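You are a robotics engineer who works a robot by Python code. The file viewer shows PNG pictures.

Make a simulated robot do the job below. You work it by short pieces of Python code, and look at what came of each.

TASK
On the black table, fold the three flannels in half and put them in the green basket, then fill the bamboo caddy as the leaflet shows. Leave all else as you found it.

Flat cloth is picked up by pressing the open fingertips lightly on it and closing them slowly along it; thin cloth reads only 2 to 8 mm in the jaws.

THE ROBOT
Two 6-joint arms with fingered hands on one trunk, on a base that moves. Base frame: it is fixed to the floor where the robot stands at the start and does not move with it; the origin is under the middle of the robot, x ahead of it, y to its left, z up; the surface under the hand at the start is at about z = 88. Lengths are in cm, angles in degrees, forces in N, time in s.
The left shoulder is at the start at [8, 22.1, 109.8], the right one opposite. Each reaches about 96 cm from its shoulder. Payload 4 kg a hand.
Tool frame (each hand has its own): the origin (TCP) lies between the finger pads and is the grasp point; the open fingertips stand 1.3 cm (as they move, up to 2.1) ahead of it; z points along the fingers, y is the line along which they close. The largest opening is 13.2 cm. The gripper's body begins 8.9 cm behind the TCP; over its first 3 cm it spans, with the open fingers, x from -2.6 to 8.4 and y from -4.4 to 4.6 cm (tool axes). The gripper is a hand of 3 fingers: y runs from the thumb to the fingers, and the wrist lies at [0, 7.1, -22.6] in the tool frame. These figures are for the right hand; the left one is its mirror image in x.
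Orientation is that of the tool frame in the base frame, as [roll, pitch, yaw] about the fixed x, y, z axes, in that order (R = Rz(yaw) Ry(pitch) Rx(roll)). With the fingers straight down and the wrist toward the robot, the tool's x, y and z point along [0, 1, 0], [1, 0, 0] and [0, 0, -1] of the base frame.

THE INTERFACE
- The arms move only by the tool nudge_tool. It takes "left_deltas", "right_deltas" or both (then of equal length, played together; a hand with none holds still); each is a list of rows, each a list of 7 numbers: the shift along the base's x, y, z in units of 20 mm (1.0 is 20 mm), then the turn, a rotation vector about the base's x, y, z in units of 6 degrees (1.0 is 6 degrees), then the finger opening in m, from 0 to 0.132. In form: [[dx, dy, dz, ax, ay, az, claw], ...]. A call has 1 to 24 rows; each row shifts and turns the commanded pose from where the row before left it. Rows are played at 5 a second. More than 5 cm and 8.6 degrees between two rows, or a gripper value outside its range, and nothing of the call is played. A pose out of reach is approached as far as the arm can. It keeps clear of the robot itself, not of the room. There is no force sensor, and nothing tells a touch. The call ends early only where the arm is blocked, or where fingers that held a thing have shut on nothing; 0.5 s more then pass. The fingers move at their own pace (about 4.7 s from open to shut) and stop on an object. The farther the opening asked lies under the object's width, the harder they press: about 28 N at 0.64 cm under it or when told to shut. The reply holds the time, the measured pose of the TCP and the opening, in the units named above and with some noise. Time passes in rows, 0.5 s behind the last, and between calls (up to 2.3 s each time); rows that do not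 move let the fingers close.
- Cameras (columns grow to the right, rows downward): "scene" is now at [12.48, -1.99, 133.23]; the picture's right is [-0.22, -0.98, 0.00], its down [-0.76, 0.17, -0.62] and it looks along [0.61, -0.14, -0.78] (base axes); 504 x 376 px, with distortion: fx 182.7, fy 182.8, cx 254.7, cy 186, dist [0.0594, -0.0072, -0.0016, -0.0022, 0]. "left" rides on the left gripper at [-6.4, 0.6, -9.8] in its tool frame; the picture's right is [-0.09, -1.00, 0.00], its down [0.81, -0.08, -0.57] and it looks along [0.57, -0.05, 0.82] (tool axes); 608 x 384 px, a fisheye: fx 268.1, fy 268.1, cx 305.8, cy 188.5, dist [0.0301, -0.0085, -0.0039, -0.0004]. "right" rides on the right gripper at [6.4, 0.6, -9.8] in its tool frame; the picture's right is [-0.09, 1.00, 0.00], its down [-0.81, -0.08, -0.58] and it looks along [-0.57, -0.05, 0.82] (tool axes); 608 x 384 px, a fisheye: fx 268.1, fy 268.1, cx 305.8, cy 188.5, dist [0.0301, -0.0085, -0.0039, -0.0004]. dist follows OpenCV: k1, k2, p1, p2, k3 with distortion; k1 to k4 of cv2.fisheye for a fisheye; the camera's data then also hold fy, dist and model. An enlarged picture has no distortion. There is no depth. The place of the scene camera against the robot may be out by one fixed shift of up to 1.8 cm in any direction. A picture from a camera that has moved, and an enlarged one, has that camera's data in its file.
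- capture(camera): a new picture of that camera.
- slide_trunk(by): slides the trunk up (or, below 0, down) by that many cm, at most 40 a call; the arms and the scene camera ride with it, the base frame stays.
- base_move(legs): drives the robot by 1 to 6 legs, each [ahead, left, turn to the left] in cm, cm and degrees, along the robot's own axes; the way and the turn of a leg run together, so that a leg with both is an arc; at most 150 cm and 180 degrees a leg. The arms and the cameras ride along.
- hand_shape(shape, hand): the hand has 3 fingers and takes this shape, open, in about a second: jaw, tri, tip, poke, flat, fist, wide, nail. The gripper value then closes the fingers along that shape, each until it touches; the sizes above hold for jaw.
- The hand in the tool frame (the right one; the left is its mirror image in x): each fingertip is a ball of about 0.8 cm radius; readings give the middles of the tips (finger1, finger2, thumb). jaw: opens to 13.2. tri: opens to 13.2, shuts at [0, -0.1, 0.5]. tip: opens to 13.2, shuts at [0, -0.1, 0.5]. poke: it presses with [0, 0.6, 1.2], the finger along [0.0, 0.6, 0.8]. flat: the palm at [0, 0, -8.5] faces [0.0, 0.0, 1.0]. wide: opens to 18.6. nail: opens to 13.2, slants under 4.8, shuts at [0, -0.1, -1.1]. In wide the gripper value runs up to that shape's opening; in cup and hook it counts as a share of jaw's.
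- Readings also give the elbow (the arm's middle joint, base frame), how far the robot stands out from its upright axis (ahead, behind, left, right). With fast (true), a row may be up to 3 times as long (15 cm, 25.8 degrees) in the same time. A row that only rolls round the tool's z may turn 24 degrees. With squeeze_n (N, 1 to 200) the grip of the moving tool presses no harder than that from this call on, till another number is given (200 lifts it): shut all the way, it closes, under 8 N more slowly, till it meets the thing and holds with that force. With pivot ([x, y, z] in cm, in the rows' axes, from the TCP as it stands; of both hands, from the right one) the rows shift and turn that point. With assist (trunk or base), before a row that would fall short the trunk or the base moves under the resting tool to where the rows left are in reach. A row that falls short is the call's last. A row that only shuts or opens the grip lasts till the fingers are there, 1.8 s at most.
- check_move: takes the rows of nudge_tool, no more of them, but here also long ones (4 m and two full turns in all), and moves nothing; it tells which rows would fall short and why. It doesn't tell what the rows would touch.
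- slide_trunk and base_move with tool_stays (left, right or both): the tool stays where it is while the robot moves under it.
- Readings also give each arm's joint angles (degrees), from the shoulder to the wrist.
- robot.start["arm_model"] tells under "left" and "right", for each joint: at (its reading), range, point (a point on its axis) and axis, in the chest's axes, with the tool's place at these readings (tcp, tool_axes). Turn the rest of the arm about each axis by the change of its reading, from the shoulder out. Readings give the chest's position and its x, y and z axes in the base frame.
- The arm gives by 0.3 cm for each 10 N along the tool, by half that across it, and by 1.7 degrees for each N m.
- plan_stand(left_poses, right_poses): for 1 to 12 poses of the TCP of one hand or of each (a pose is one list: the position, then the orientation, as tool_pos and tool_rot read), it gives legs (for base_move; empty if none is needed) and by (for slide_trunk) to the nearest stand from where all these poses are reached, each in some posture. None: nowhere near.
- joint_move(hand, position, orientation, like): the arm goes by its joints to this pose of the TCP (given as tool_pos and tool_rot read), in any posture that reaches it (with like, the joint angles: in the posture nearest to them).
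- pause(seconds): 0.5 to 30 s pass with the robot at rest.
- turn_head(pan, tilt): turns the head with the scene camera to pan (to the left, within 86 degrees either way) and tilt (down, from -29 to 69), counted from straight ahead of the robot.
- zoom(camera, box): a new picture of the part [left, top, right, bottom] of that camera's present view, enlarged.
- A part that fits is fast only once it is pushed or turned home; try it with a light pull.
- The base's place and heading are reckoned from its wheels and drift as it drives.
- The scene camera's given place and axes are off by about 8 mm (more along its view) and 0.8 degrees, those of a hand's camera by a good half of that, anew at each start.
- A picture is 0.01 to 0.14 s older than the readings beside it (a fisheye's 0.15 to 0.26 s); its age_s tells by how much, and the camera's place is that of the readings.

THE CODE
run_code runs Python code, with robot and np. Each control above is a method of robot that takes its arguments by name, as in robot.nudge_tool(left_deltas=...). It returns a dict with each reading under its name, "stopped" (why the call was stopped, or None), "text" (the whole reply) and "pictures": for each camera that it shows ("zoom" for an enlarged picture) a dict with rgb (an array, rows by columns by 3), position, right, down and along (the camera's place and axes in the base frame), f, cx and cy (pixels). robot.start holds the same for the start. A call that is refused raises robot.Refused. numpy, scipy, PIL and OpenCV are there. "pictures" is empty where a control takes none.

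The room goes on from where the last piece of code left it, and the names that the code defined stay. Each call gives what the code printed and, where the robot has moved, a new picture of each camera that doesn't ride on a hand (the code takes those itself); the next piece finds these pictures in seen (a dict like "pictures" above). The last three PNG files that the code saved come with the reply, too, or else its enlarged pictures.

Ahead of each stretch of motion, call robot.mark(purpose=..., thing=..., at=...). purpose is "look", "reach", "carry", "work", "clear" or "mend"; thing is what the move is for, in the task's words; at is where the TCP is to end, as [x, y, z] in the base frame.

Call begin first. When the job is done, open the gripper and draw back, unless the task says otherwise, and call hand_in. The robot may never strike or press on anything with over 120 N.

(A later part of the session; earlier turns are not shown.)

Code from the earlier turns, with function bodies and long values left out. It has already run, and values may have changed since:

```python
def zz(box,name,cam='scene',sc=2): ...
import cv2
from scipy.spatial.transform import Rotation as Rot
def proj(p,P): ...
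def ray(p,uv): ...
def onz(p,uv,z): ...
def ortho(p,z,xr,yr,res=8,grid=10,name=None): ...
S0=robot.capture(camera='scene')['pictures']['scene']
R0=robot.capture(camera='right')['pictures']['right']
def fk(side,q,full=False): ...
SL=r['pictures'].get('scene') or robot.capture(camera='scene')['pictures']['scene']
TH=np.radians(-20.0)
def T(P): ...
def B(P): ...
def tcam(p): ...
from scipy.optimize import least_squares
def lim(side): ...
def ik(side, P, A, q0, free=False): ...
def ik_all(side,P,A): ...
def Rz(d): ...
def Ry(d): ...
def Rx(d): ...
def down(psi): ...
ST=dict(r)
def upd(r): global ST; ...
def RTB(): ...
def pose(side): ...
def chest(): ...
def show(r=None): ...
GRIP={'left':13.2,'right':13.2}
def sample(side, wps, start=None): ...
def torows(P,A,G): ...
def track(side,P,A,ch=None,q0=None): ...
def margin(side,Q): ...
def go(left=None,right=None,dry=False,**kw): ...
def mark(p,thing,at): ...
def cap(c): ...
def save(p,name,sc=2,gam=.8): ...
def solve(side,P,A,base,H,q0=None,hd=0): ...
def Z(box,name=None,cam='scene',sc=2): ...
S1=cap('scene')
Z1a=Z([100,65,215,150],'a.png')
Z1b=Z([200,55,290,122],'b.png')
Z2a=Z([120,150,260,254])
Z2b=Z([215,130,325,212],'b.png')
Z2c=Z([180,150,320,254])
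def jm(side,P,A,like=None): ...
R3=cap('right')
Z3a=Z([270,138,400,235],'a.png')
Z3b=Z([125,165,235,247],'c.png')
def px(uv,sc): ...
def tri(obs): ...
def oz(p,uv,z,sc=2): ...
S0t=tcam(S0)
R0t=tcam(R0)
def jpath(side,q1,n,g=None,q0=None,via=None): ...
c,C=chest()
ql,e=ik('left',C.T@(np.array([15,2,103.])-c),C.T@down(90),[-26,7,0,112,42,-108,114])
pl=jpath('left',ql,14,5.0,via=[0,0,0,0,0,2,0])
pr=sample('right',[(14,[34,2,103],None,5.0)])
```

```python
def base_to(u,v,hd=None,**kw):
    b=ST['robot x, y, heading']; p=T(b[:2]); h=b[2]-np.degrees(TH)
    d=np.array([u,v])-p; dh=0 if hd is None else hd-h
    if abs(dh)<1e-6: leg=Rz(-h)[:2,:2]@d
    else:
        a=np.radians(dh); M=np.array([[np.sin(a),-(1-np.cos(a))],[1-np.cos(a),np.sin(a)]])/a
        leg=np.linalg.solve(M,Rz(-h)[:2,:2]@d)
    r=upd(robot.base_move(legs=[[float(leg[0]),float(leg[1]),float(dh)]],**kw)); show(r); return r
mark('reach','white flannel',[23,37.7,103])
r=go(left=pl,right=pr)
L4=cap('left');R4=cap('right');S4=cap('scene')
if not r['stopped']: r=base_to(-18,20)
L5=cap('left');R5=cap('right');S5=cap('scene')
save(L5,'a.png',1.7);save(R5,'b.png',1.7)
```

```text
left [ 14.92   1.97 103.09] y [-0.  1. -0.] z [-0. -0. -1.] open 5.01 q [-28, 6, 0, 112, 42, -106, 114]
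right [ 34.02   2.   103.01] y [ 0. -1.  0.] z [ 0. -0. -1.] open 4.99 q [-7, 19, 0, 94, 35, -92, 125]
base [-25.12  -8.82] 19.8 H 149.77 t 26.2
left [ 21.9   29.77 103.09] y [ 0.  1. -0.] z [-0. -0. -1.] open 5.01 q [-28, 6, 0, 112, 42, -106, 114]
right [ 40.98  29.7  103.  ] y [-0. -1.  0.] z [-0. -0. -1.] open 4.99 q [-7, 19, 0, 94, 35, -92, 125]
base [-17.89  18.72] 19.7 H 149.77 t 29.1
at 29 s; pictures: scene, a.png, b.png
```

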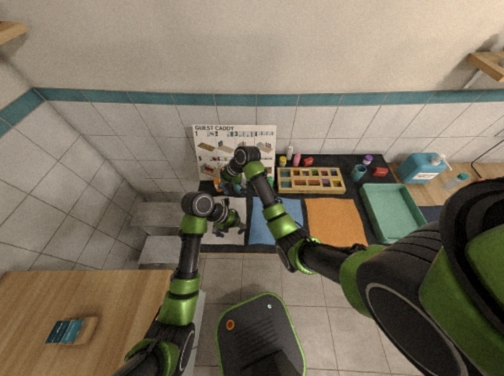

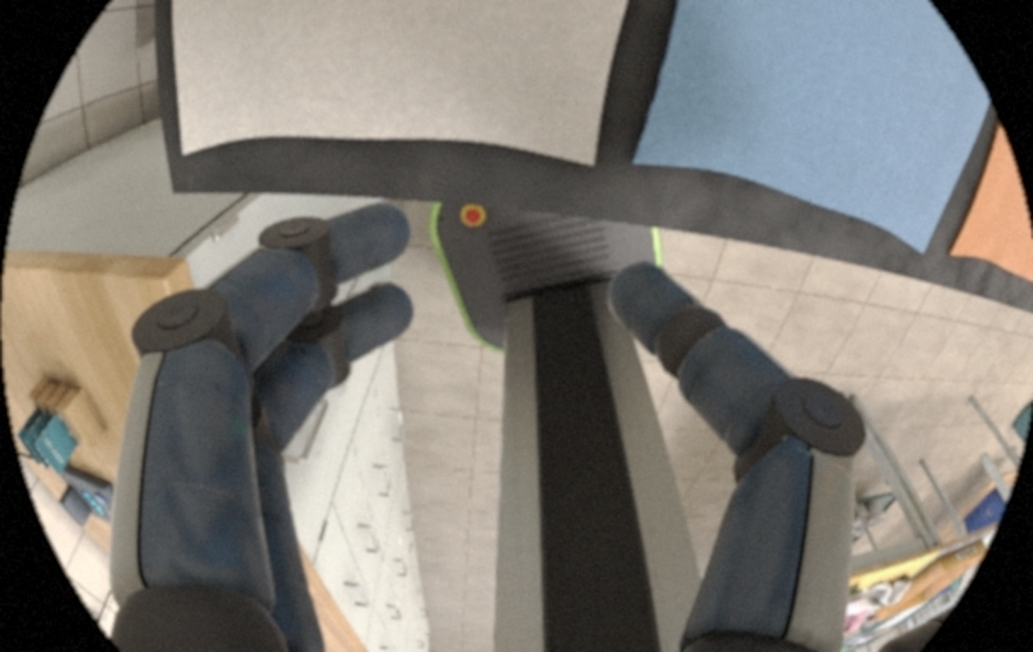

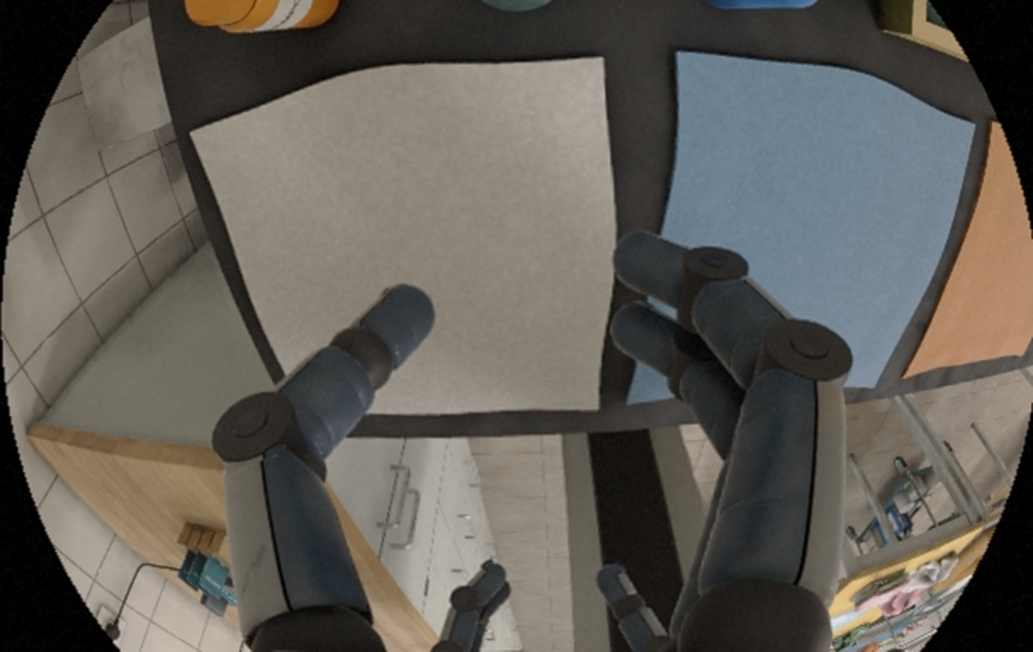

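```python
VIEWS={}
def addv(n,p,cam,stand): VIEWS[n]=(p,cam,stand)
for n,p,cam,st in [('S0',S0t,'scene',0),('SL',tcam(SL),'scene',0),('R0',R0t,'right',0),('Z1a',Z1a,'scene',1),('Z1b',Z1b,'scene',1),('S1',S1,'scene',1),('Z2a',Z2a,'scene',1),('Z2b',Z2b,'scene',1),('Z2c',Z2c,'scene',1),('Z3b',Z3b,'scene',1),('R3',R3,'right',1),('L4',L4,'left',1),('R4',R4,'right',1),('L5',L5,'left',2),('R5',R5,'right',2)]: addv(n,p,cam,st)
Z5a=Z([240,155,380,260]); addv('Z5a',Z5a,'scene',2)
PTS={'wFL':(45.7,50.6),'wFR':(45.8,25.3),'wNL':(20.5,50.8),'wNR':(20.4,25.6),'bFL':(46.1,21.5),'bFR':(44.8,-3.6),'bNL':(20.7,23.5),'bNR':(19.2,-1.3),'oFL':(45.3,-6),'oFR':(45.2,-31.3),'oNL':(19.6,-5),'oNR':(19.2,-30.5)}
tiles=[];OBS=[]
for vn,(p,cam,st) in VIEWS.items():
    g=cv2.cvtColor(p['rgb'],cv2.COLOR_RGB2HSV)[...,2].astype(np.float32)
    for pn,xy in PTS.items():
        uv=proj(p,[*xy,87.9])[0]; h,w=g.shape
        if not(9<uv[0]<w-9 and 9<uv[1]<h-9): continue
        scale=np.linalg.norm(proj(p,[xy[0],xy[1]+1,87.9])[0]-uv)
        # local top view, best right-angle corner
        res=20; gx=np.arange(-2.5,2.5,1/res); X,Y=np.meshgrid(gx,gx,indexing='ij')
        m=proj(p,np.c_[X.ravel()+xy[0],Y.ravel()+xy[1],np.full(X.size,87.9)]).reshape(X.shape+(2,)).astype(np.float32)
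        o=cv2.remap(g,m[...,0],m[...,1],cv2.INTER_LINEAR,borderMode=cv2.BORDER_REPLICATE)
        su=-1 if pn[1]=='F' else 1; sv=-1 if pn[2]=='L' else 1
        k=24; t=np.zeros((2*k,2*k),np.float32); ii,jj=np.meshgrid(np.arange(2*k)-k+.5,np.arange(2*k)-k+.5,indexing='ij'); t[(ii*su>0)&(jj*sv>0)]=1
        t=cv2.GaussianBlur(t,(0,0),max(.7*res/scale,.6))
        sc_=cv2.matchTemplate(o,t,cv2.TM_CCOEFF_NORMED); i,j=np.unravel_index(sc_.argmax(),sc_.shape)
        if sc_.max()<.9: continue
        Pq=[xy[0]+gx[0]+(i+k-.5)/res,xy[1]+gx[0]+(j+k-.5)/res,87.9]
        OBS.append((vn,pn,proj(p,Pq)[0],max(.5,.07*scale)))
print(len(OBS)); 
from collections import Counter; print(Counter(o[0] for o in OBS))
CAL={'scene':np.zeros(6),'left':np.zeros(6),'right':np.zeros(6)}
def corr(p,x,dr=None):
    Rm=np.array([p['right'],p['down'],p['along']]).T; q=dict(p)
    pos=p['position']+Rm@x[:3]; Rm=Rm@Rot.from_rotvec(x[3:6],degrees=True).as_matrix()
    if dr is not None:
        Rd=Rz(dr[2]); o=np.array([-15,0,0.]); pos=Rd@(pos-o)+o+[dr[0],dr[1],0]; Rm=Rd@Rm
    q['position']=pos;q['right'],q['down'],q['along']=Rm.T; return q
def BA(OBS,P0,ref,flat=(),verbose=True):
    pn=sorted({o[1] for o in OBS}); sts=sorted({VIEWS[o[0]][2] for o in OBS}-{ref}); cams=['scene','left','right']
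    vns=sorted({o[0] for o in OBS}); byv={v:[o for o in OBS if o[0]==v] for v in vns}
    def un(x):
        cal={c:x[6*i:6*i+6] for i,c in enumerate(cams)}; k=18
        dr={s:x[k+3*i:k+3*i+3] for i,s in enumerate(sts)}; dr[ref]=np.zeros(3); k+=3*len(sts)
        return cal,dr,{n:x[k+3*i:k+3*i+3] for i,n in enumerate(pn)}
    def f(x,parts=False):
        cal,dr,P=un(x); e=[];pv={}
        for v in vns:
            p,cam,st=VIEWS[v]; q=corr(p,cal[cam],dr[st]); os_=byv[v]
            d=(proj(q,[P[o[1]] for o in os_])-np.array([o[2] for o in os_])); pv[v]=d
            e.append((d/np.array([o[3] for o in os_])[:,None]).ravel())
        if parts: return pv
        e.append(cal['scene']/[.8,.8,1,.6,.6,.6]); e.append(cal['left']/[.3,.3,.4,.35,.35,.35]); e.append(cal['right']/[.3,.3,.4,.35,.35,.35])
        for s in sts: e.append(dr[s]/[.7,.7,.5])
        for grp in flat:
            z=np.array([P[n][2] for n in grp if n in P]); e.append((z-z.mean())/.03)
        for n in pn: e.append((P[n]-P0[n])/5)
        return np.concatenate(e)
    x0=np.r_[np.concatenate([CAL[c] for c in cams]),np.zeros(3*len(sts)),np.concatenate([P0[n] for n in pn])]
    s=least_squares(f,x0,loss='soft_l1',f_scale=1.5); cal,dr,P=un(s.x)
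    cov=np.linalg.inv(s.jac.T@s.jac); sd=un(np.sqrt(np.diag(cov)))
    if verbose:
        for c_ in cams: print(c_,cal[c_],'+-',sd[0][c_])
        print(dr)
        for n in pn: print(n,P[n],sd[2][n])
        print({v:round(float(np.sqrt((d**2).mean())),2) for v,d in f(s.x,True).items()})
    return cal,dr,P
P0s={n:np.array([*xy,87.9]) for n,xy in PTS.items()}
cal,dr,PW=BA(OBS,P0s,2,flat=[list(PTS)])
```

```text
95
Counter({'S0': 10, 'S1': 10, 'Z2a': 10, 'Z2c': 10, 'R5': 9, 'Z5a': 8, 'R4': 7, 'SL': 6, 'Z3b': 6, 'R3': 6, 'R0': 3, 'Z2b': 3, 'L5': 3, 'Z1a': 2, 'L4': 2})
scene [ 0.44  0.16  0.65  0.21 -0.83 -0.3 ] +- [0.09 0.2  0.26 0.07 0.07 0.08]
left [ 0.24  0.28  1.31 -0.24  0.21 -0.93] +- [0.12 0.21 0.29 0.38 0.18 0.17]
right [-0.07 -0.1  -0.11 -0.23 -0.31 -1.04] +- [0.09 0.18 0.27 0.13 0.09 0.1 ]
{0: array([ 0.75, -0.33, -0.26]), 1: array([ 0.22, -0.93, -0.03]), 2: array([0., 0., 0.])}
bFL [46.56 21.51 88.04] [0.07 0.09 0.3 ]
bFR [45.04 -3.6  87.98] [0.07 0.08 0.3 ]
bNL [21.21 23.25 87.98] [0.06 0.07 0.3 ]
bNR [19.73 -1.77 87.96] [0.07 0.07 0.3 ]
oFL [45.67 -6.05 87.98] [0.08 0.08 0.3 ]
oFR [ 45.36 -31.12  87.98] [0.12 0.09 0.3 ]
oNL [20.21 -5.53 87.97] [0.08 0.07 0.3 ]
oNR [ 20.19 -30.55  87.98] [0.14 0.09 0.3 ]
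wFL [46.12 50.53 87.99] [0.1  0.11 0.3 ]
wFR [46.24 25.31 87.98] [0.07 0.08 0.3 ]
wNL [20.6  50.63 87.97] [0.1 0.1 0.3]
wNR [20.82 25.4  87.95] [0.06 0.07 0.3 ]
{'L4': 0.53, 'L5': 0.56, 'R0': 0.32, 'R3': 0.37, 'R4': 0.48, 'R5': 0.48, 'S0': 0.23, 'S1': 0.52, 'SL': 0.36, 'Z1a': 0.93, 'Z2a': 0.19, 'Z2b': 0.12, 'Z2c': 0.37, 'Z3b': 0.45, 'Z5a': 1.57}
at 29 s; pictures: 054_zoom.png
```

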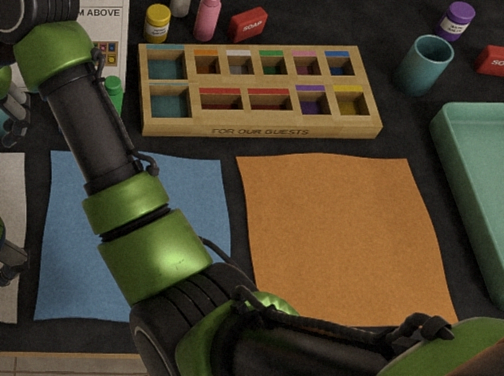

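```python
CAL=cal; DR=dr
def cv_(n): p,cam,st=VIEWS[n]; return corr(p,CAL[cam],DR[st])
print(ST['left_fingertips'],ST['right_fingertips'])
print('orange cap',tri([(cv_('Z3b'),(349,36),2),(cv_('Z1a'),(126,252),2)]))
print('tumbler top',tri([(cv_('Z3b'),(540,47),2),(cv_('Z1a'),(410,276),2)]))
print('blue cap',tri([(cv_('Z3b'),(717,48),2),(cv_('Z1a'),(665,260),2)]))
print('green cap',tri([(cv_('Z3b'),(825,25),2),(cv_('Z1a'),(827,236),2)]))
ortho(cv_('R5'),88,(12,60),(-10,58),res=14,grid=5,name='a.png');
```

```text
[[-1.18, 3.35, 0.47], [1.23, 3.25, 0.54], [0.01, -3.36, 0.42]] [[1.24, 3.29, 0.44], [-1.16, 3.28, 0.51], [-0.01, -3.42, 0.33]]
orange cap (array([51.34, 40.15, 97.29]), array([0.03, 0.03]))
tumbler top (array([51.45, 29.31, 96.22]), array([0.04, 0.04]))
blue cap (array([50.44, 18.38, 97.4 ]), array([0., 0.]))
green cap (array([52.23, 12.35, 97.38]), array([0., 0.]))
at 29 s; pictures: a.png
```

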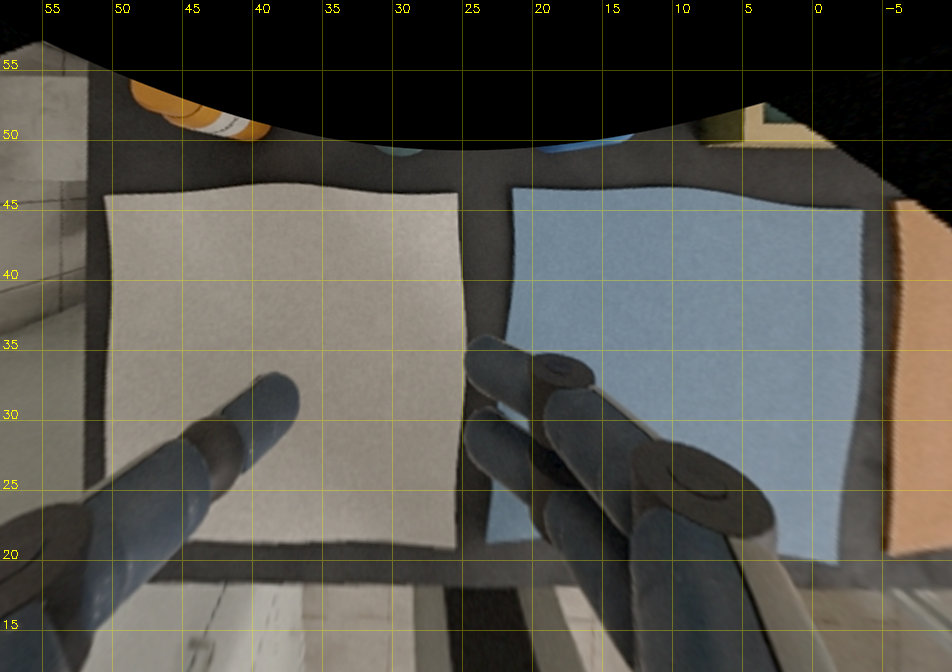

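```python
wl=[(4,[23.6,36.5,98],down(90),4.4),(4,[24,37.95,91],down(90),4.4),(2,[24,37.95,89.8],down(90),4.4)]
wr=[(4,[42.3,36.5,99],down(-90),4.4),(4,[42.7,37.85,91],down(-90),4.4),(2,[42.7,37.85,89.8],down(-90),4.4)]
GRIP['left']=GRIP['right']=5.0
go(left=wl,right=wr,dry=True)
mark('reach','white flannel',[33,37.9,89])
r=go(left=wl,right=wr)
def cc(c): return corr(cap(c),CAL[c])
L6=cc('left');R6=cc('right');save(L6,'a.png',1.7);save(R6,'b.png',1.7)
print(ST['left_fingertips'],ST['right_fingertips'])
```

```text
left margins [ 80.  71.  36. 122.   8.  58.] end [-16.   5.   0.  90.  40. -97.  91.] maxstep 4.0
right margins [ 93.  85.  54. 128.  23.  47.] end [-14.  28.   0.  59.  36. -66. 115.] maxstep 5.0
every row is in reach
left fingertips at the last pose, as now bent (base frame): [[37.8, 30.2, 89.3], [35.6, 31.0, 89.3], [34.4, 24.3, 89.4]]
right fingertips at the last pose, as now bent (base frame): [[53.1, 17.5, 89.3], [50.9, 18.4, 89.3], [54.3, 24.3, 89.4]]
left [23.97 38.05 89.87] y [ 0.  1. -0.] z [-0. -0. -1.] open 4.28 q [-16, 5, 0, 91, 40, -97, 91]
right [42.71 37.95 89.8 ] y [-0. -1.  0.] z [ 0. -0. -1.] open 4.55 q [-14, 27, 0, 60, 36, -66, 115]
base [-17.89  18.71] 19.7 H 149.77 t 31.7
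[[-1.13, 2.97, 0.58], [1.27, 3.03, 0.63], [0.03, -3.12, 0.46]] [[1.21, 2.98, 0.49], [-1.22, 3.05, 0.47], [0.01, -3.02, 0.41]]
at 32 s; pictures: scene, a.png, b.png
```

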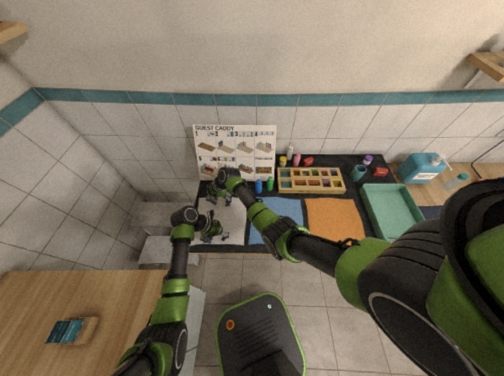

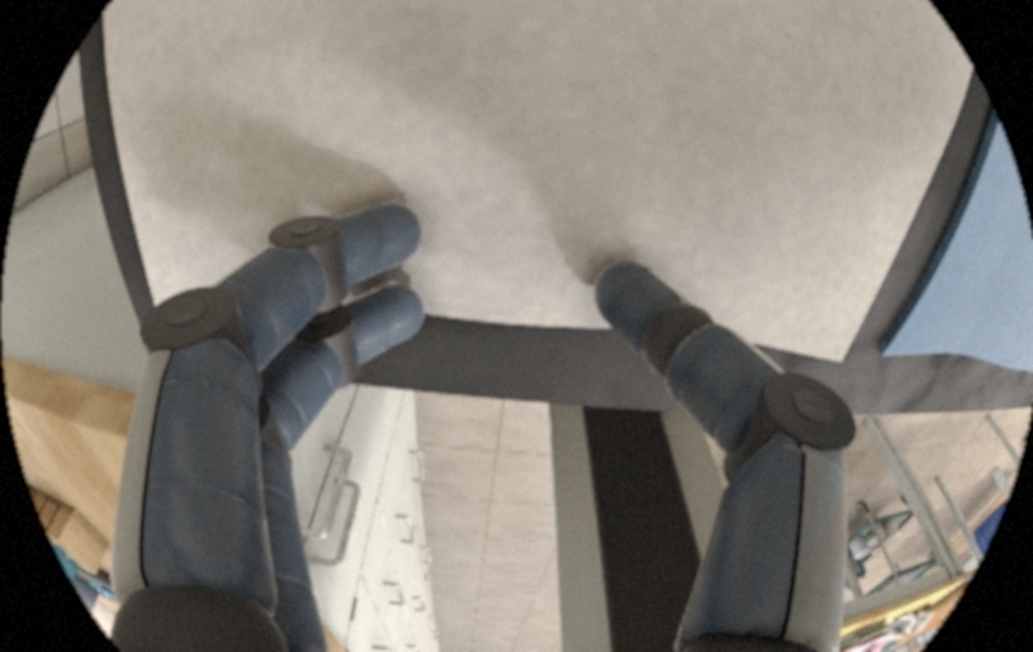

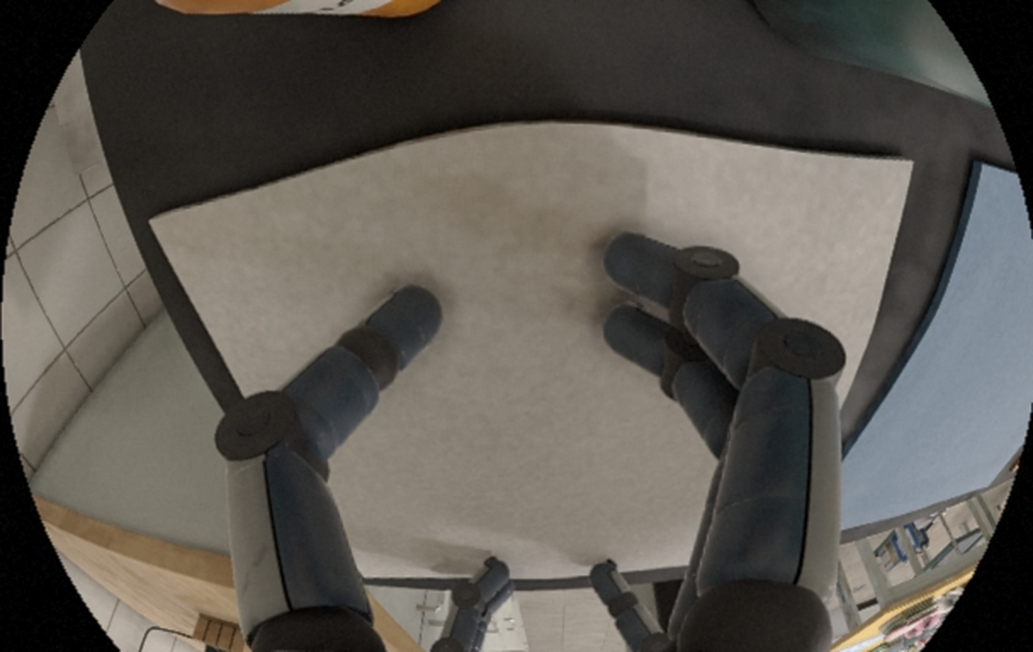

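```python
addv('R6',cap('right'),'right',2); addv('L6',cap('left'),'left',2)
OBS2=[o for o in OBS if o[0] not in('Z5a',)]+[('R6','wFL',px((150,221),1.7),.8),('R6','wFR',px((913,161),1.7),.8),('R6','bFL',px((981,163),1.7),1.5),('L6','wNR',px((845,360),1.7),.8),('L6','bNL',px((888,353),1.7),1.5)]+[o for o in OBS if o[0]=='Z5a' and o[1][0]=='o']
cal,dr,PW=BA(OBS2,PW,2,flat=[list(PTS)])
for p,sd in ((R6,'right'),(L6,'left')):
    P,A=pose(sd); print(sd,(proj(p,np.array(ST[sd+'_fingertips'])@A.T+P)+.5)*1.7)
```

```text
scene [ 0.42  0.14  0.69  0.17 -0.8  -0.26] +- [0.09 0.21 0.27 0.07 0.07 0.08]
left [ 0.16  0.72  1.6   1.02  0.22 -0.66] +- [0.12 0.24 0.3  0.44 0.18 0.19]
right [-0.06 -0.13 -0.08 -0.2  -0.31 -1.03] +- [0.09 0.18 0.28 0.11 0.09 0.1 ]
{0: array([ 0.8 , -0.34, -0.29]), 1: array([ 0.28, -0.93, -0.04]), 2: array([0., 0., 0.])}
bFL [46.64 21.48 88.01] [0.08 0.09 0.32]
bFR [45.09 -3.62 87.95] [0.08 0.08 0.32]
bNL [21.28 23.25 87.94] [0.07 0.07 0.32]
bNR [19.79 -1.78 87.92] [0.08 0.08 0.32]
oFL [45.7  -6.07 87.95] [0.08 0.08 0.32]
oFR [ 45.37 -31.14  87.94] [0.13 0.09 0.32]
oNL [20.26 -5.53 87.93] [0.09 0.08 0.32]
oNR [ 20.24 -30.57  87.95] [0.16 0.1  0.32]
wFL [46.17 50.48 87.96] [0.1  0.1  0.32]
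wFR [46.32 25.26 87.94] [0.07 0.08 0.32]
wNL [20.7  50.61 87.93] [0.1  0.1  0.32]
wNR [20.91 25.38 87.91] [0.07 0.07 0.32]
{'L4': 0.86, 'L5': 0.47, 'L6': 1.59, 'R0': 0.34, 'R3': 0.37, 'R4': 0.49, 'R5': 0.54, 'R6': 0.78, 'S0': 0.25, 'S1': 0.51, 'SL': 0.4, 'Z1a': 0.87, 'Z2a': 0.18, 'Z2b': 0.12, 'Z2c': 0.37, 'Z3b': 0.45, 'Z5a': 2.31}
right [[642.58 252.06]
 [639.39 328.89]
 [418.99 306.51]]
left [[384.46 219.34]
 [386.92 304.23]
 [633.88 289.42]]
at 32 s; pictures: none, as the robot has not moved
```

```python
mark('work','white flannel',[33,37.9,88.9])
r=go(left=[(3,[24,37.95,88.9],None,None)],right=[(3,[42.7,37.85,88.9],None,None)])
print(ST['left_fingertips'],ST['right_fingertips'])
L7=cc('left');R7=cc('right');save(L7,'a.png',1.7);save(R7,'b.png',1.7)
```

```text
left [23.99 37.99 89.58] y [-0.  1.  0.] z [ 0.  0. -1.] open 4.6 q [-16, 6, 0, 90, 40, -96, 91]
right [42.7  37.95 89.65] y [-0. -1. -0.] z [ 0.01  0.   -1.  ] open 4.44 q [-14, 28, 0, 58, 36, -66, 114]
base [-17.9   18.72] 19.7 H 149.8 t 33.0
[[-1.25, 3.13, 0.35], [1.25, 3.14, 0.56], [-0.01, -3.01, 0.4]] [[1.23, 3.04, 0.54], [-1.2, 3.08, 0.54], [0.01, -3.02, 0.41]]
at 33 s; pictures: scene, a.png, b.png
```

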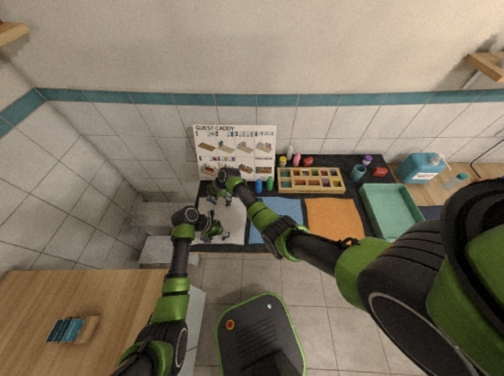

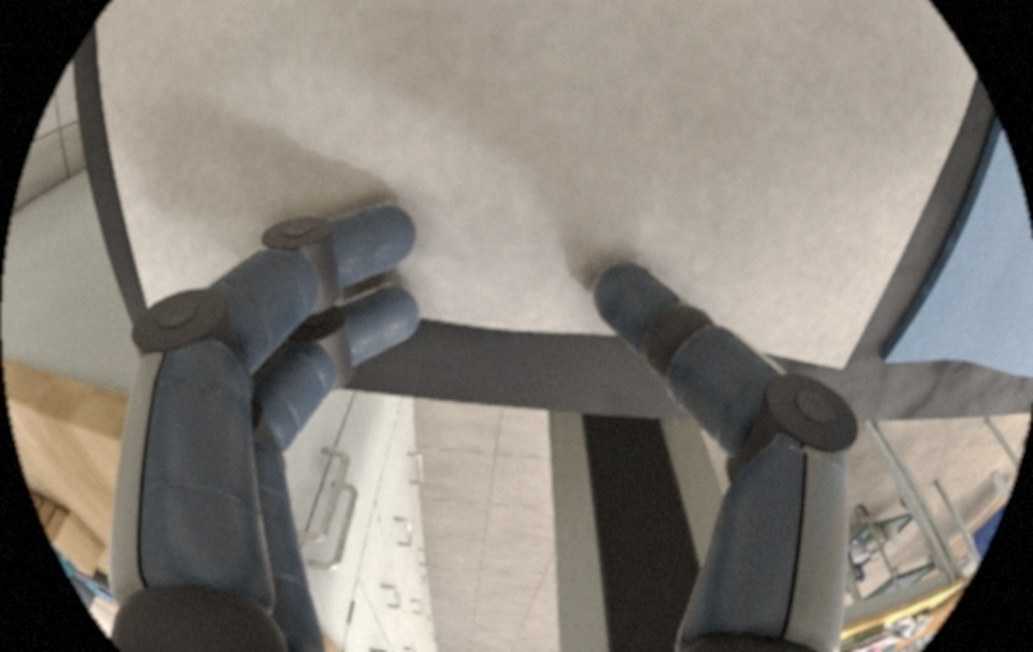

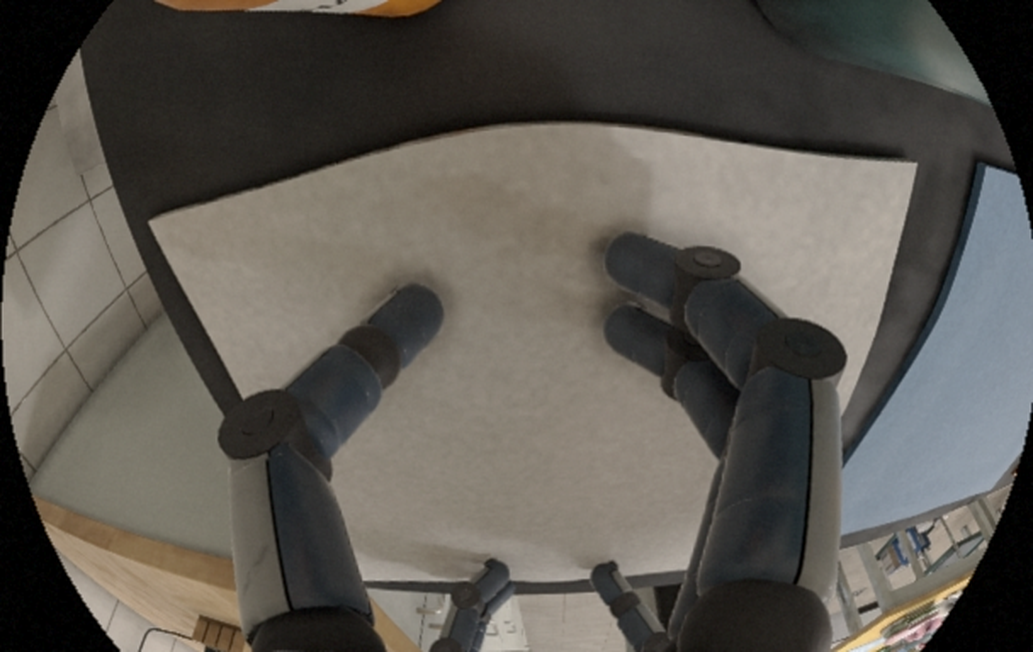

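```python
def rel(left=None,right=None,**kw):
    # rows: (du,dv,dz,open_cm)
    rows={}
    for sd,w in (('left',left),('right',right)):
        if w is None: continue
        rows[sd+'_deltas']=[[*(B(np.array(x[:3],float))/2).tolist(),0,0,0,x[3]/100] for x in w]; GRIP[sd]=w[-1][3]
    r=upd(robot.nudge_tool(**rows,**kw)); show(r); return r
r=rel([(0,0,.3,4.0),(0,0,0,3.6)],[(0,0,.35,4.0),(0,0,0,3.6)])
print(ST['left_fingertips'],ST['right_fingertips'])
L7=cc('left');R7=cc('right');save(L7,'a.png',1.7);save(R7,'b.png',1.7)
```

```text
left [24.14 37.93 89.43] y [-0.  1.  0.] z [ 0.  0. -1.] open 1.75 q [-16, 5, 0, 90, 40, -96, 90]
right [42.82 37.84 89.48] y [-0. -1.  0.] z [ 0. -0. -1.] open 2.14 q [-14, 27, 0, 59, 36, -66, 114]
base [-17.88  18.7 ] 19.7 H 149.77 t 34.1
[[-1.18, 1.31, 0.31], [1.2, 1.31, 0.31], [-0.04, -1.1, 0.14]] [[1.22, 1.44, 0.29], [-1.27, 1.39, 0.33], [0.04, -1.0, 0.0]]
at 34 s; pictures: scene, a.png, b.png
```

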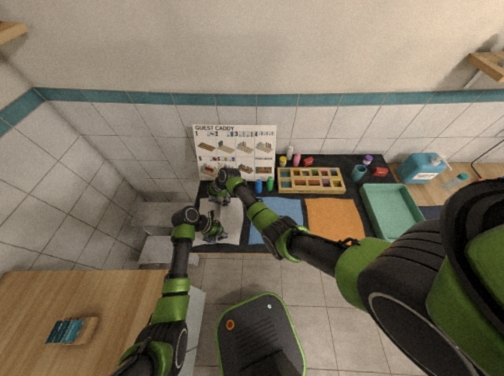

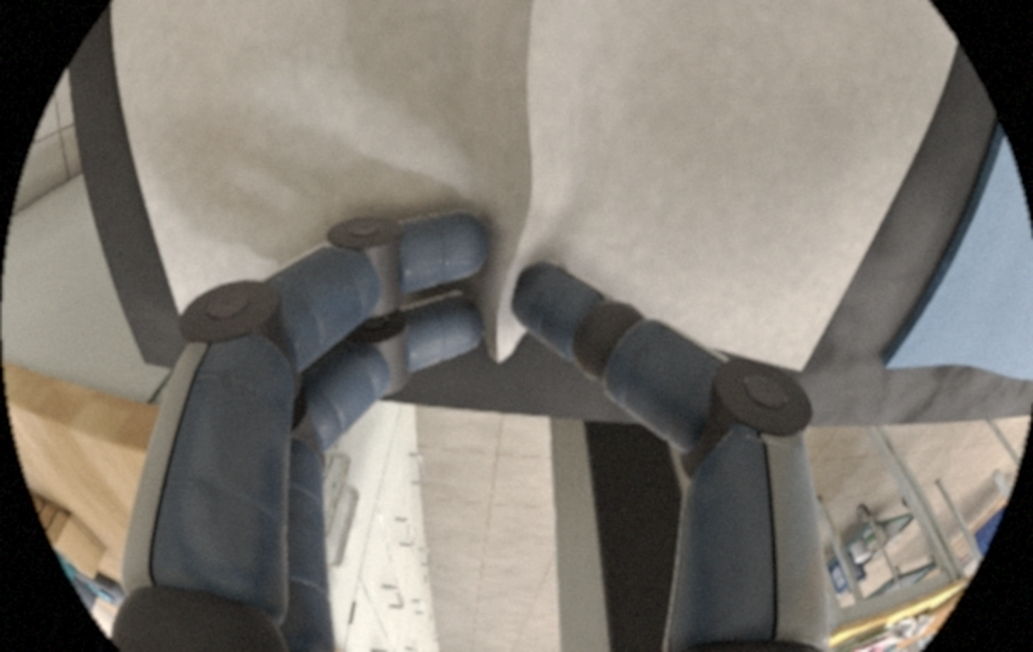

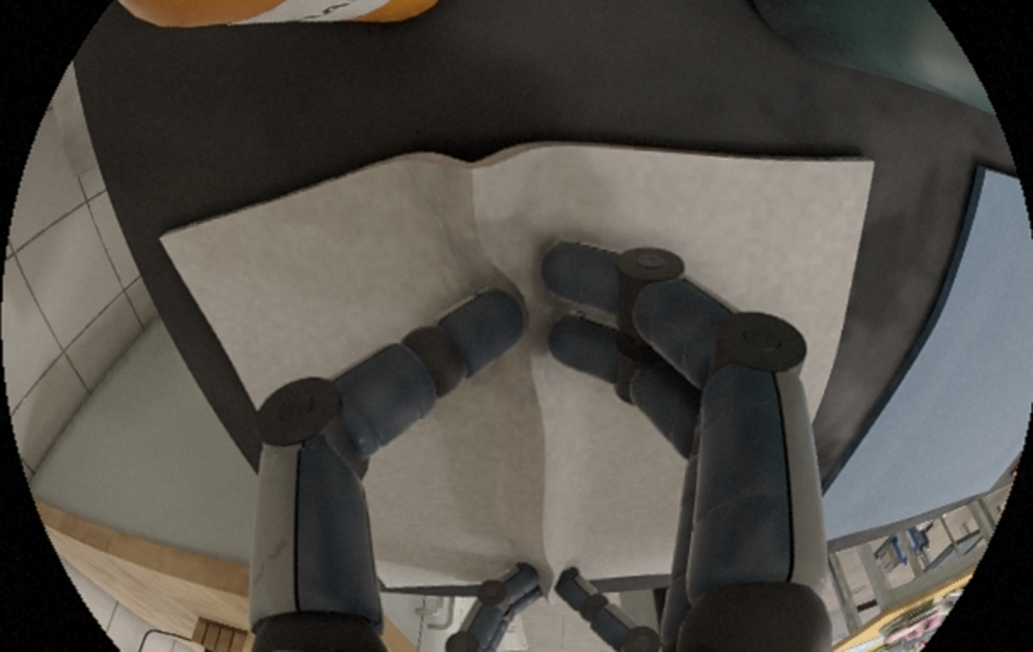

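```python
w=[(0,0,0,g) for g in (2.8,2.0,1.4,.8,.4,0,0,0)]
r=rel(w,w)
print(ST['left_fingertips'],ST['right_fingertips'])
L7=cc('left');R7=cc('right');save(R7,'c.png',1.7)
w=[(0,0,dz,0) for dz in (.5,.8,1.0,1.2,1.2)]
r=rel(w,w)
print(ST['left_fingertips'],ST['right_fingertips'])
L7=cc('left');R7=cc('right');save(L7,'a.png',1.7);save(R7,'b.png',1.7)
```

```text
left [24.1  38.07 89.42] y [-0.  1.  0.] z [-0.  0. -1.] open 1.17 q [-16, 5, 0, 90, 40, -96, 91]
right [42.76 37.78 89.46] y [-0.   -1.    0.01] z [ 0.   -0.01 -1.  ] open 1.38 q [-14, 27, 0, 59, 36, -66, 115]
base [-17.89  18.71] 19.7 H 149.77 t 37.0
[[-1.23, 0.91, 0.3], [1.17, 0.92, 0.3], [-0.01, -0.56, 0.0]] [[1.13, 1.1, 0.3], [-1.14, 0.93, 0.3], [0.11, -0.69, 0.01]]
left [24.03 37.91 93.88] y [ 0.  1. -0.] z [-0. -0. -1.] open 1.06 q [-16, 6, 0, 97, 41, -102, 96]
right [42.64 37.84 93.88] y [-0. -1.  0.] z [ 0. -0. -1.] open 1.31 q [-14, 26, 0, 68, 34, -73, 120]
base [-17.89  18.71] 19.7 H 149.77 t 38.6
[[-1.23, 0.91, 0.3], [1.22, 0.98, 0.25], [0.0, -0.72, 0.01]] [[1.3, 1.02, 0.33], [-1.25, 0.92, 0.29], [-0.03, -0.81, -0.01]]
at 39 s; pictures: scene, c.png, a.png, b.png
```

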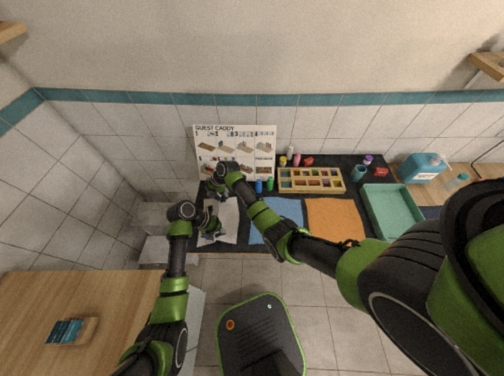

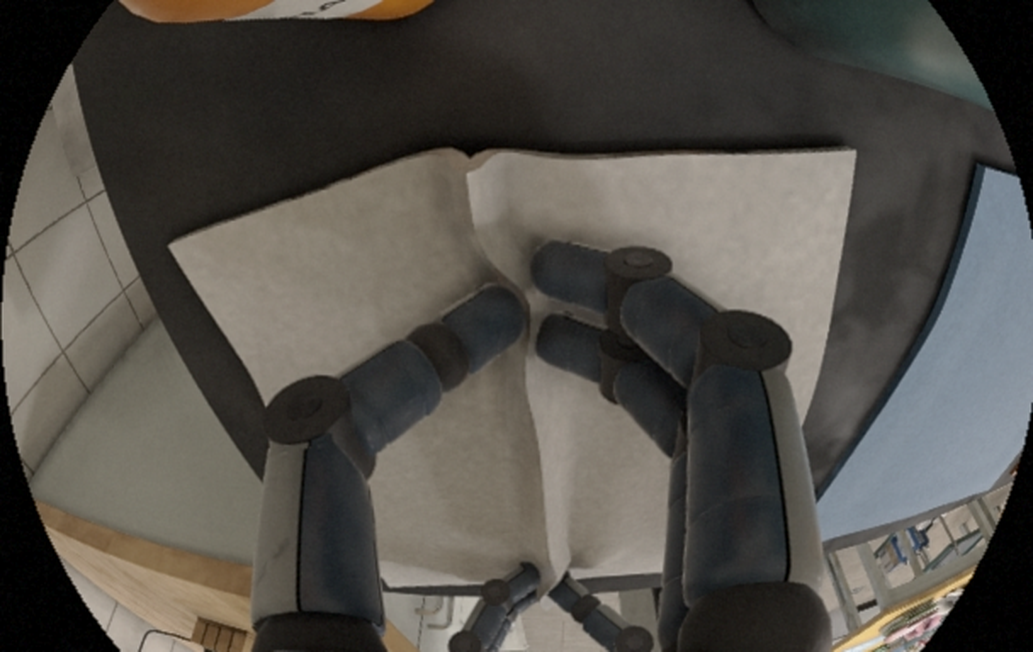

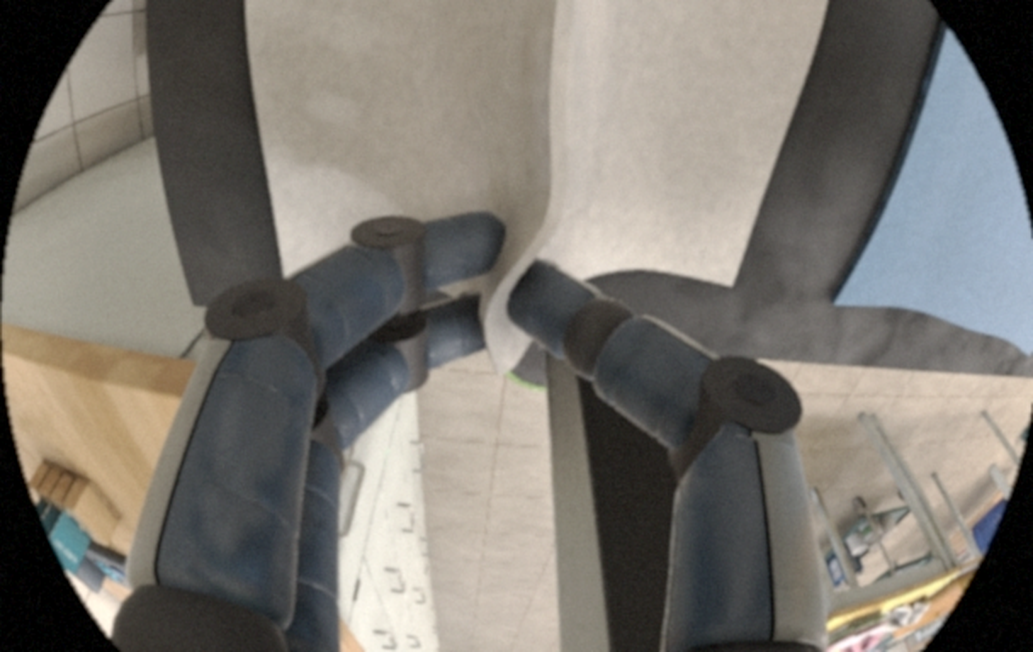

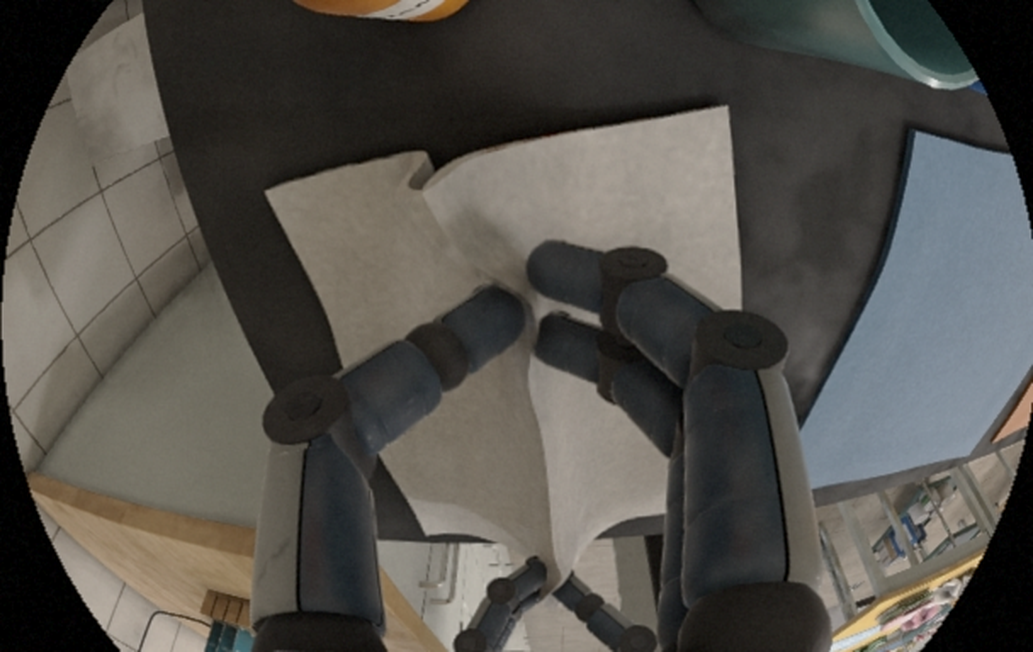

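```python
mark('work','white flannel',[33,33,104])
wl=[(5,[24,37.5,100],None,0),(4,[24,34,104],None,0)]
wr=[(5,[42.7,37.4,100],None,0),(4,[42.7,34,104],None,0)]
go(left=wl,right=wr,dry=True)
r=go(left=wl,right=wr)
L8=cc('left');R8=cc('right');save(L8,'a.png',1.7);save(R8,'b.png',1.7); Z([175,165,285,247],'c.png');
```

```text
left margins [ 86.  72.  38. 121.   4.  61.] end [ -21.    9.    0.  109.   43. -111.  111.] maxstep 2.0
right margins [ 93.  91.  60. 130.  26.  46.] end [-10.  25.   0.  87.  34. -89. 126.] maxstep 2.0
every row is in reach
left fingertips at the last pose, as now bent (base frame): [[35.6, 24.2, 103.7], [33.4, 25.0, 103.7], [33.9, 23.1, 104.0]]
right fingertips at the last pose, as now bent (base frame): [[52.6, 16.0, 103.8], [50.4, 16.9, 103.8], [52.1, 18.1, 104.1]]
left [ 24.07  33.97 103.91] y [ 0.  1. -0.] z [-0. -0. -1.] open 1.06 q [-22, 9, 0, 110, 43, -110, 111]
right [ 42.77  33.99 104.04] y [-0. -1.  0.] z [ 0. -0. -1.] open 1.31 q [-10, 25, 0, 87, 34, -89, 127]
base [-17.89  18.71] 19.7 H 149.77 t 41.0
at 42 s; pictures: scene, a.png, b.png, c.png
```

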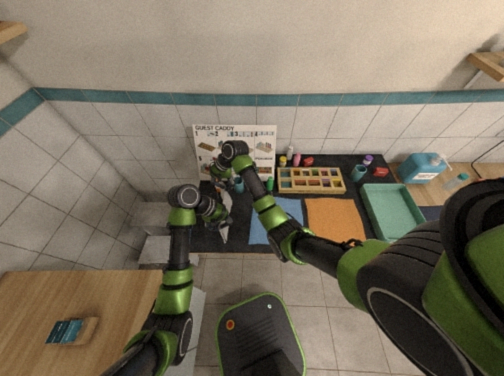

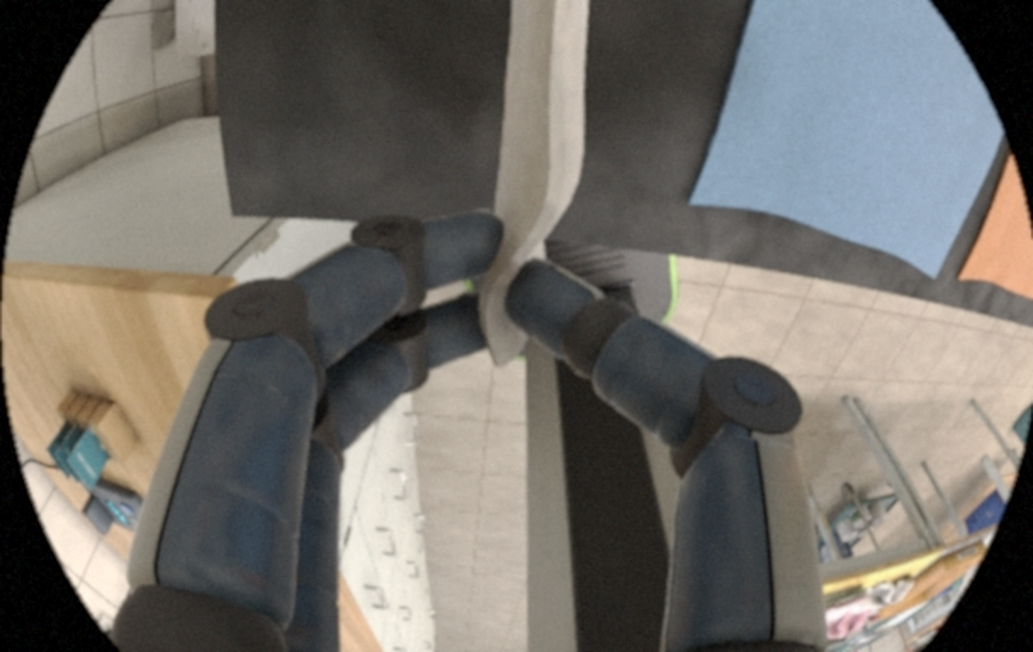

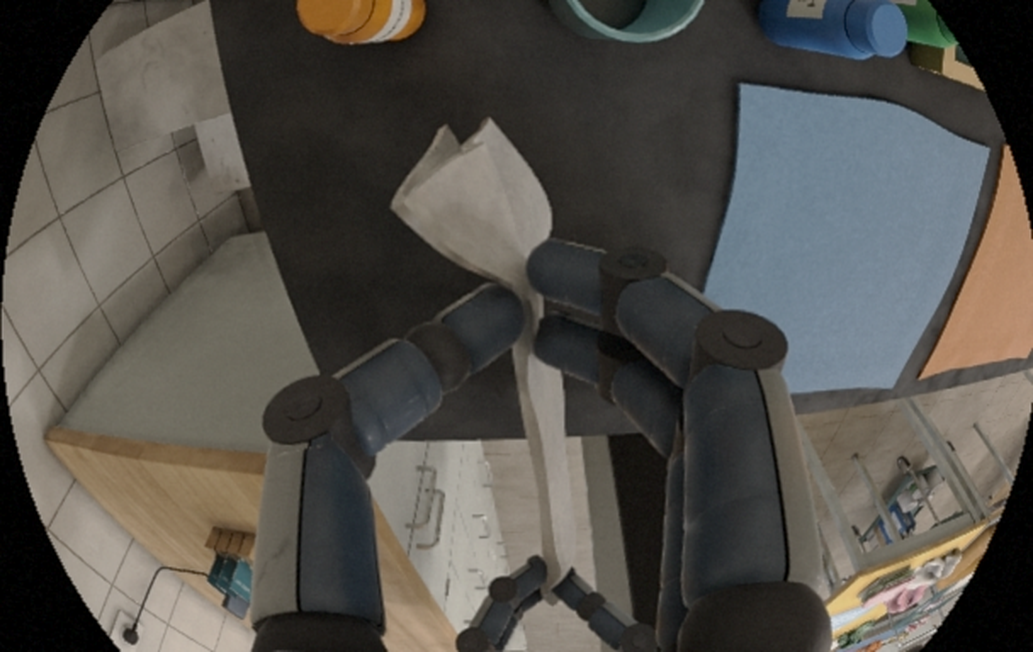

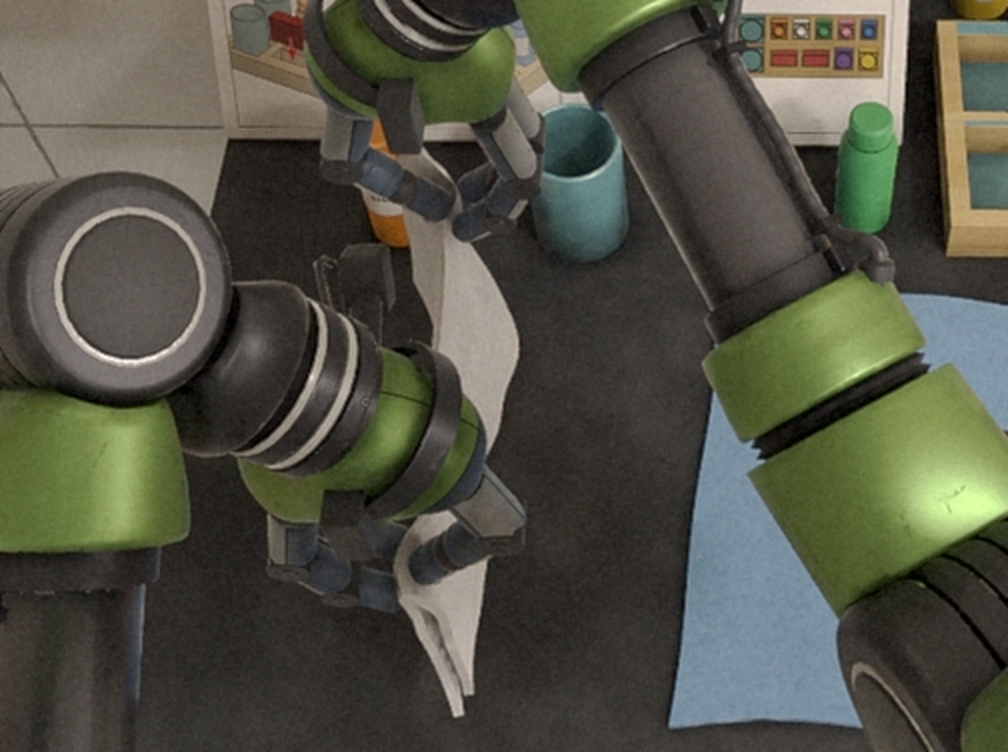

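```python
def toolcam(p,P,A):
    q=dict(p); q['position']=A.T@(p['position']-P)
    for k in ('right','down','along'): q[k]=A.T@p[k]
    return q
def onx(p,uv,x,sc):
    D=ray(p,px(uv,sc)); t=(x-p['position'][0])/D[:,0]; return np.squeeze(p['position']+D*t[:,None])
RT=toolcam(R8,*pose('right'))
print('shut finger DIP,PIP',onx(RT,[(632,263),(740,340)],2.15,1.7),'PIP outer',onx(RT,[(787,345)],2.15,1.7),'thumb PIP',onx(RT,[(305,410),(263,420)],1.1,1.7))
print('5cm finger DIP,PIP',onx(RT,[(714,263),(808,348),(852,355)],2.15,1.7),'thumb',onx(RT,[(255,425),(213,440)],1.1,1.7))
print('13cm finger DIP,PIP',onx(RT,[(806,268),(836,355),(880,365)],2.15,1.7),'thumb',onx(RT,[(238,430),(200,440)],1.1,1.7))
print('base',onx(RT,[(750,590),(690,620),(830,610)],1.2,1.7),onx(RT,[(320,610)],0,1.7))
Z8=corr(Z([340,165,450,247],'a.png'),CAL['scene']); Z3ac=corr(Z3a,CAL['scene'],DR[1])
for h in (93,93.5,94): 
    ortho(Z8,h,(15,60),(-65,-25),res=12,grid=5,name='b.png') if h==93.5 else None
ortho(Z3ac,93.5,(15,60),(-65,-25),res=12,grid=5,name='c.png');
```

```text
shut finger DIP,PIP [[ 2.15  2.19 -1.87]
 [ 2.15  3.46 -4.5 ]] PIP outer [ 2.15  4.23 -4.71] thumb PIP [[ 1.1  -4.01 -4.56]
 [ 1.1  -4.84 -4.84]]
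5cm finger DIP,PIP [[ 2.15  3.89 -2.01]
 [ 2.15  4.58 -4.83]
 [ 2.15  5.33 -5.11]] thumb [[ 1.1  -4.97 -4.97]
 [ 1.1  -5.78 -5.39]]
13cm finger DIP,PIP [[ 2.15  5.94 -2.33]
 [ 2.15  5.01 -5.06]
 [ 2.15  5.74 -5.42]] thumb [[ 1.1  -5.31 -5.11]
 [ 1.1  -6.12 -5.42]]
base [[ 1.2   2.69 -8.05]
 [ 1.2   1.88 -8.29]
 [ 1.2   3.65 -8.57]] [ 0.   -3.16 -7.82]
at 43 s; pictures: a.png, b.png, c.png
```

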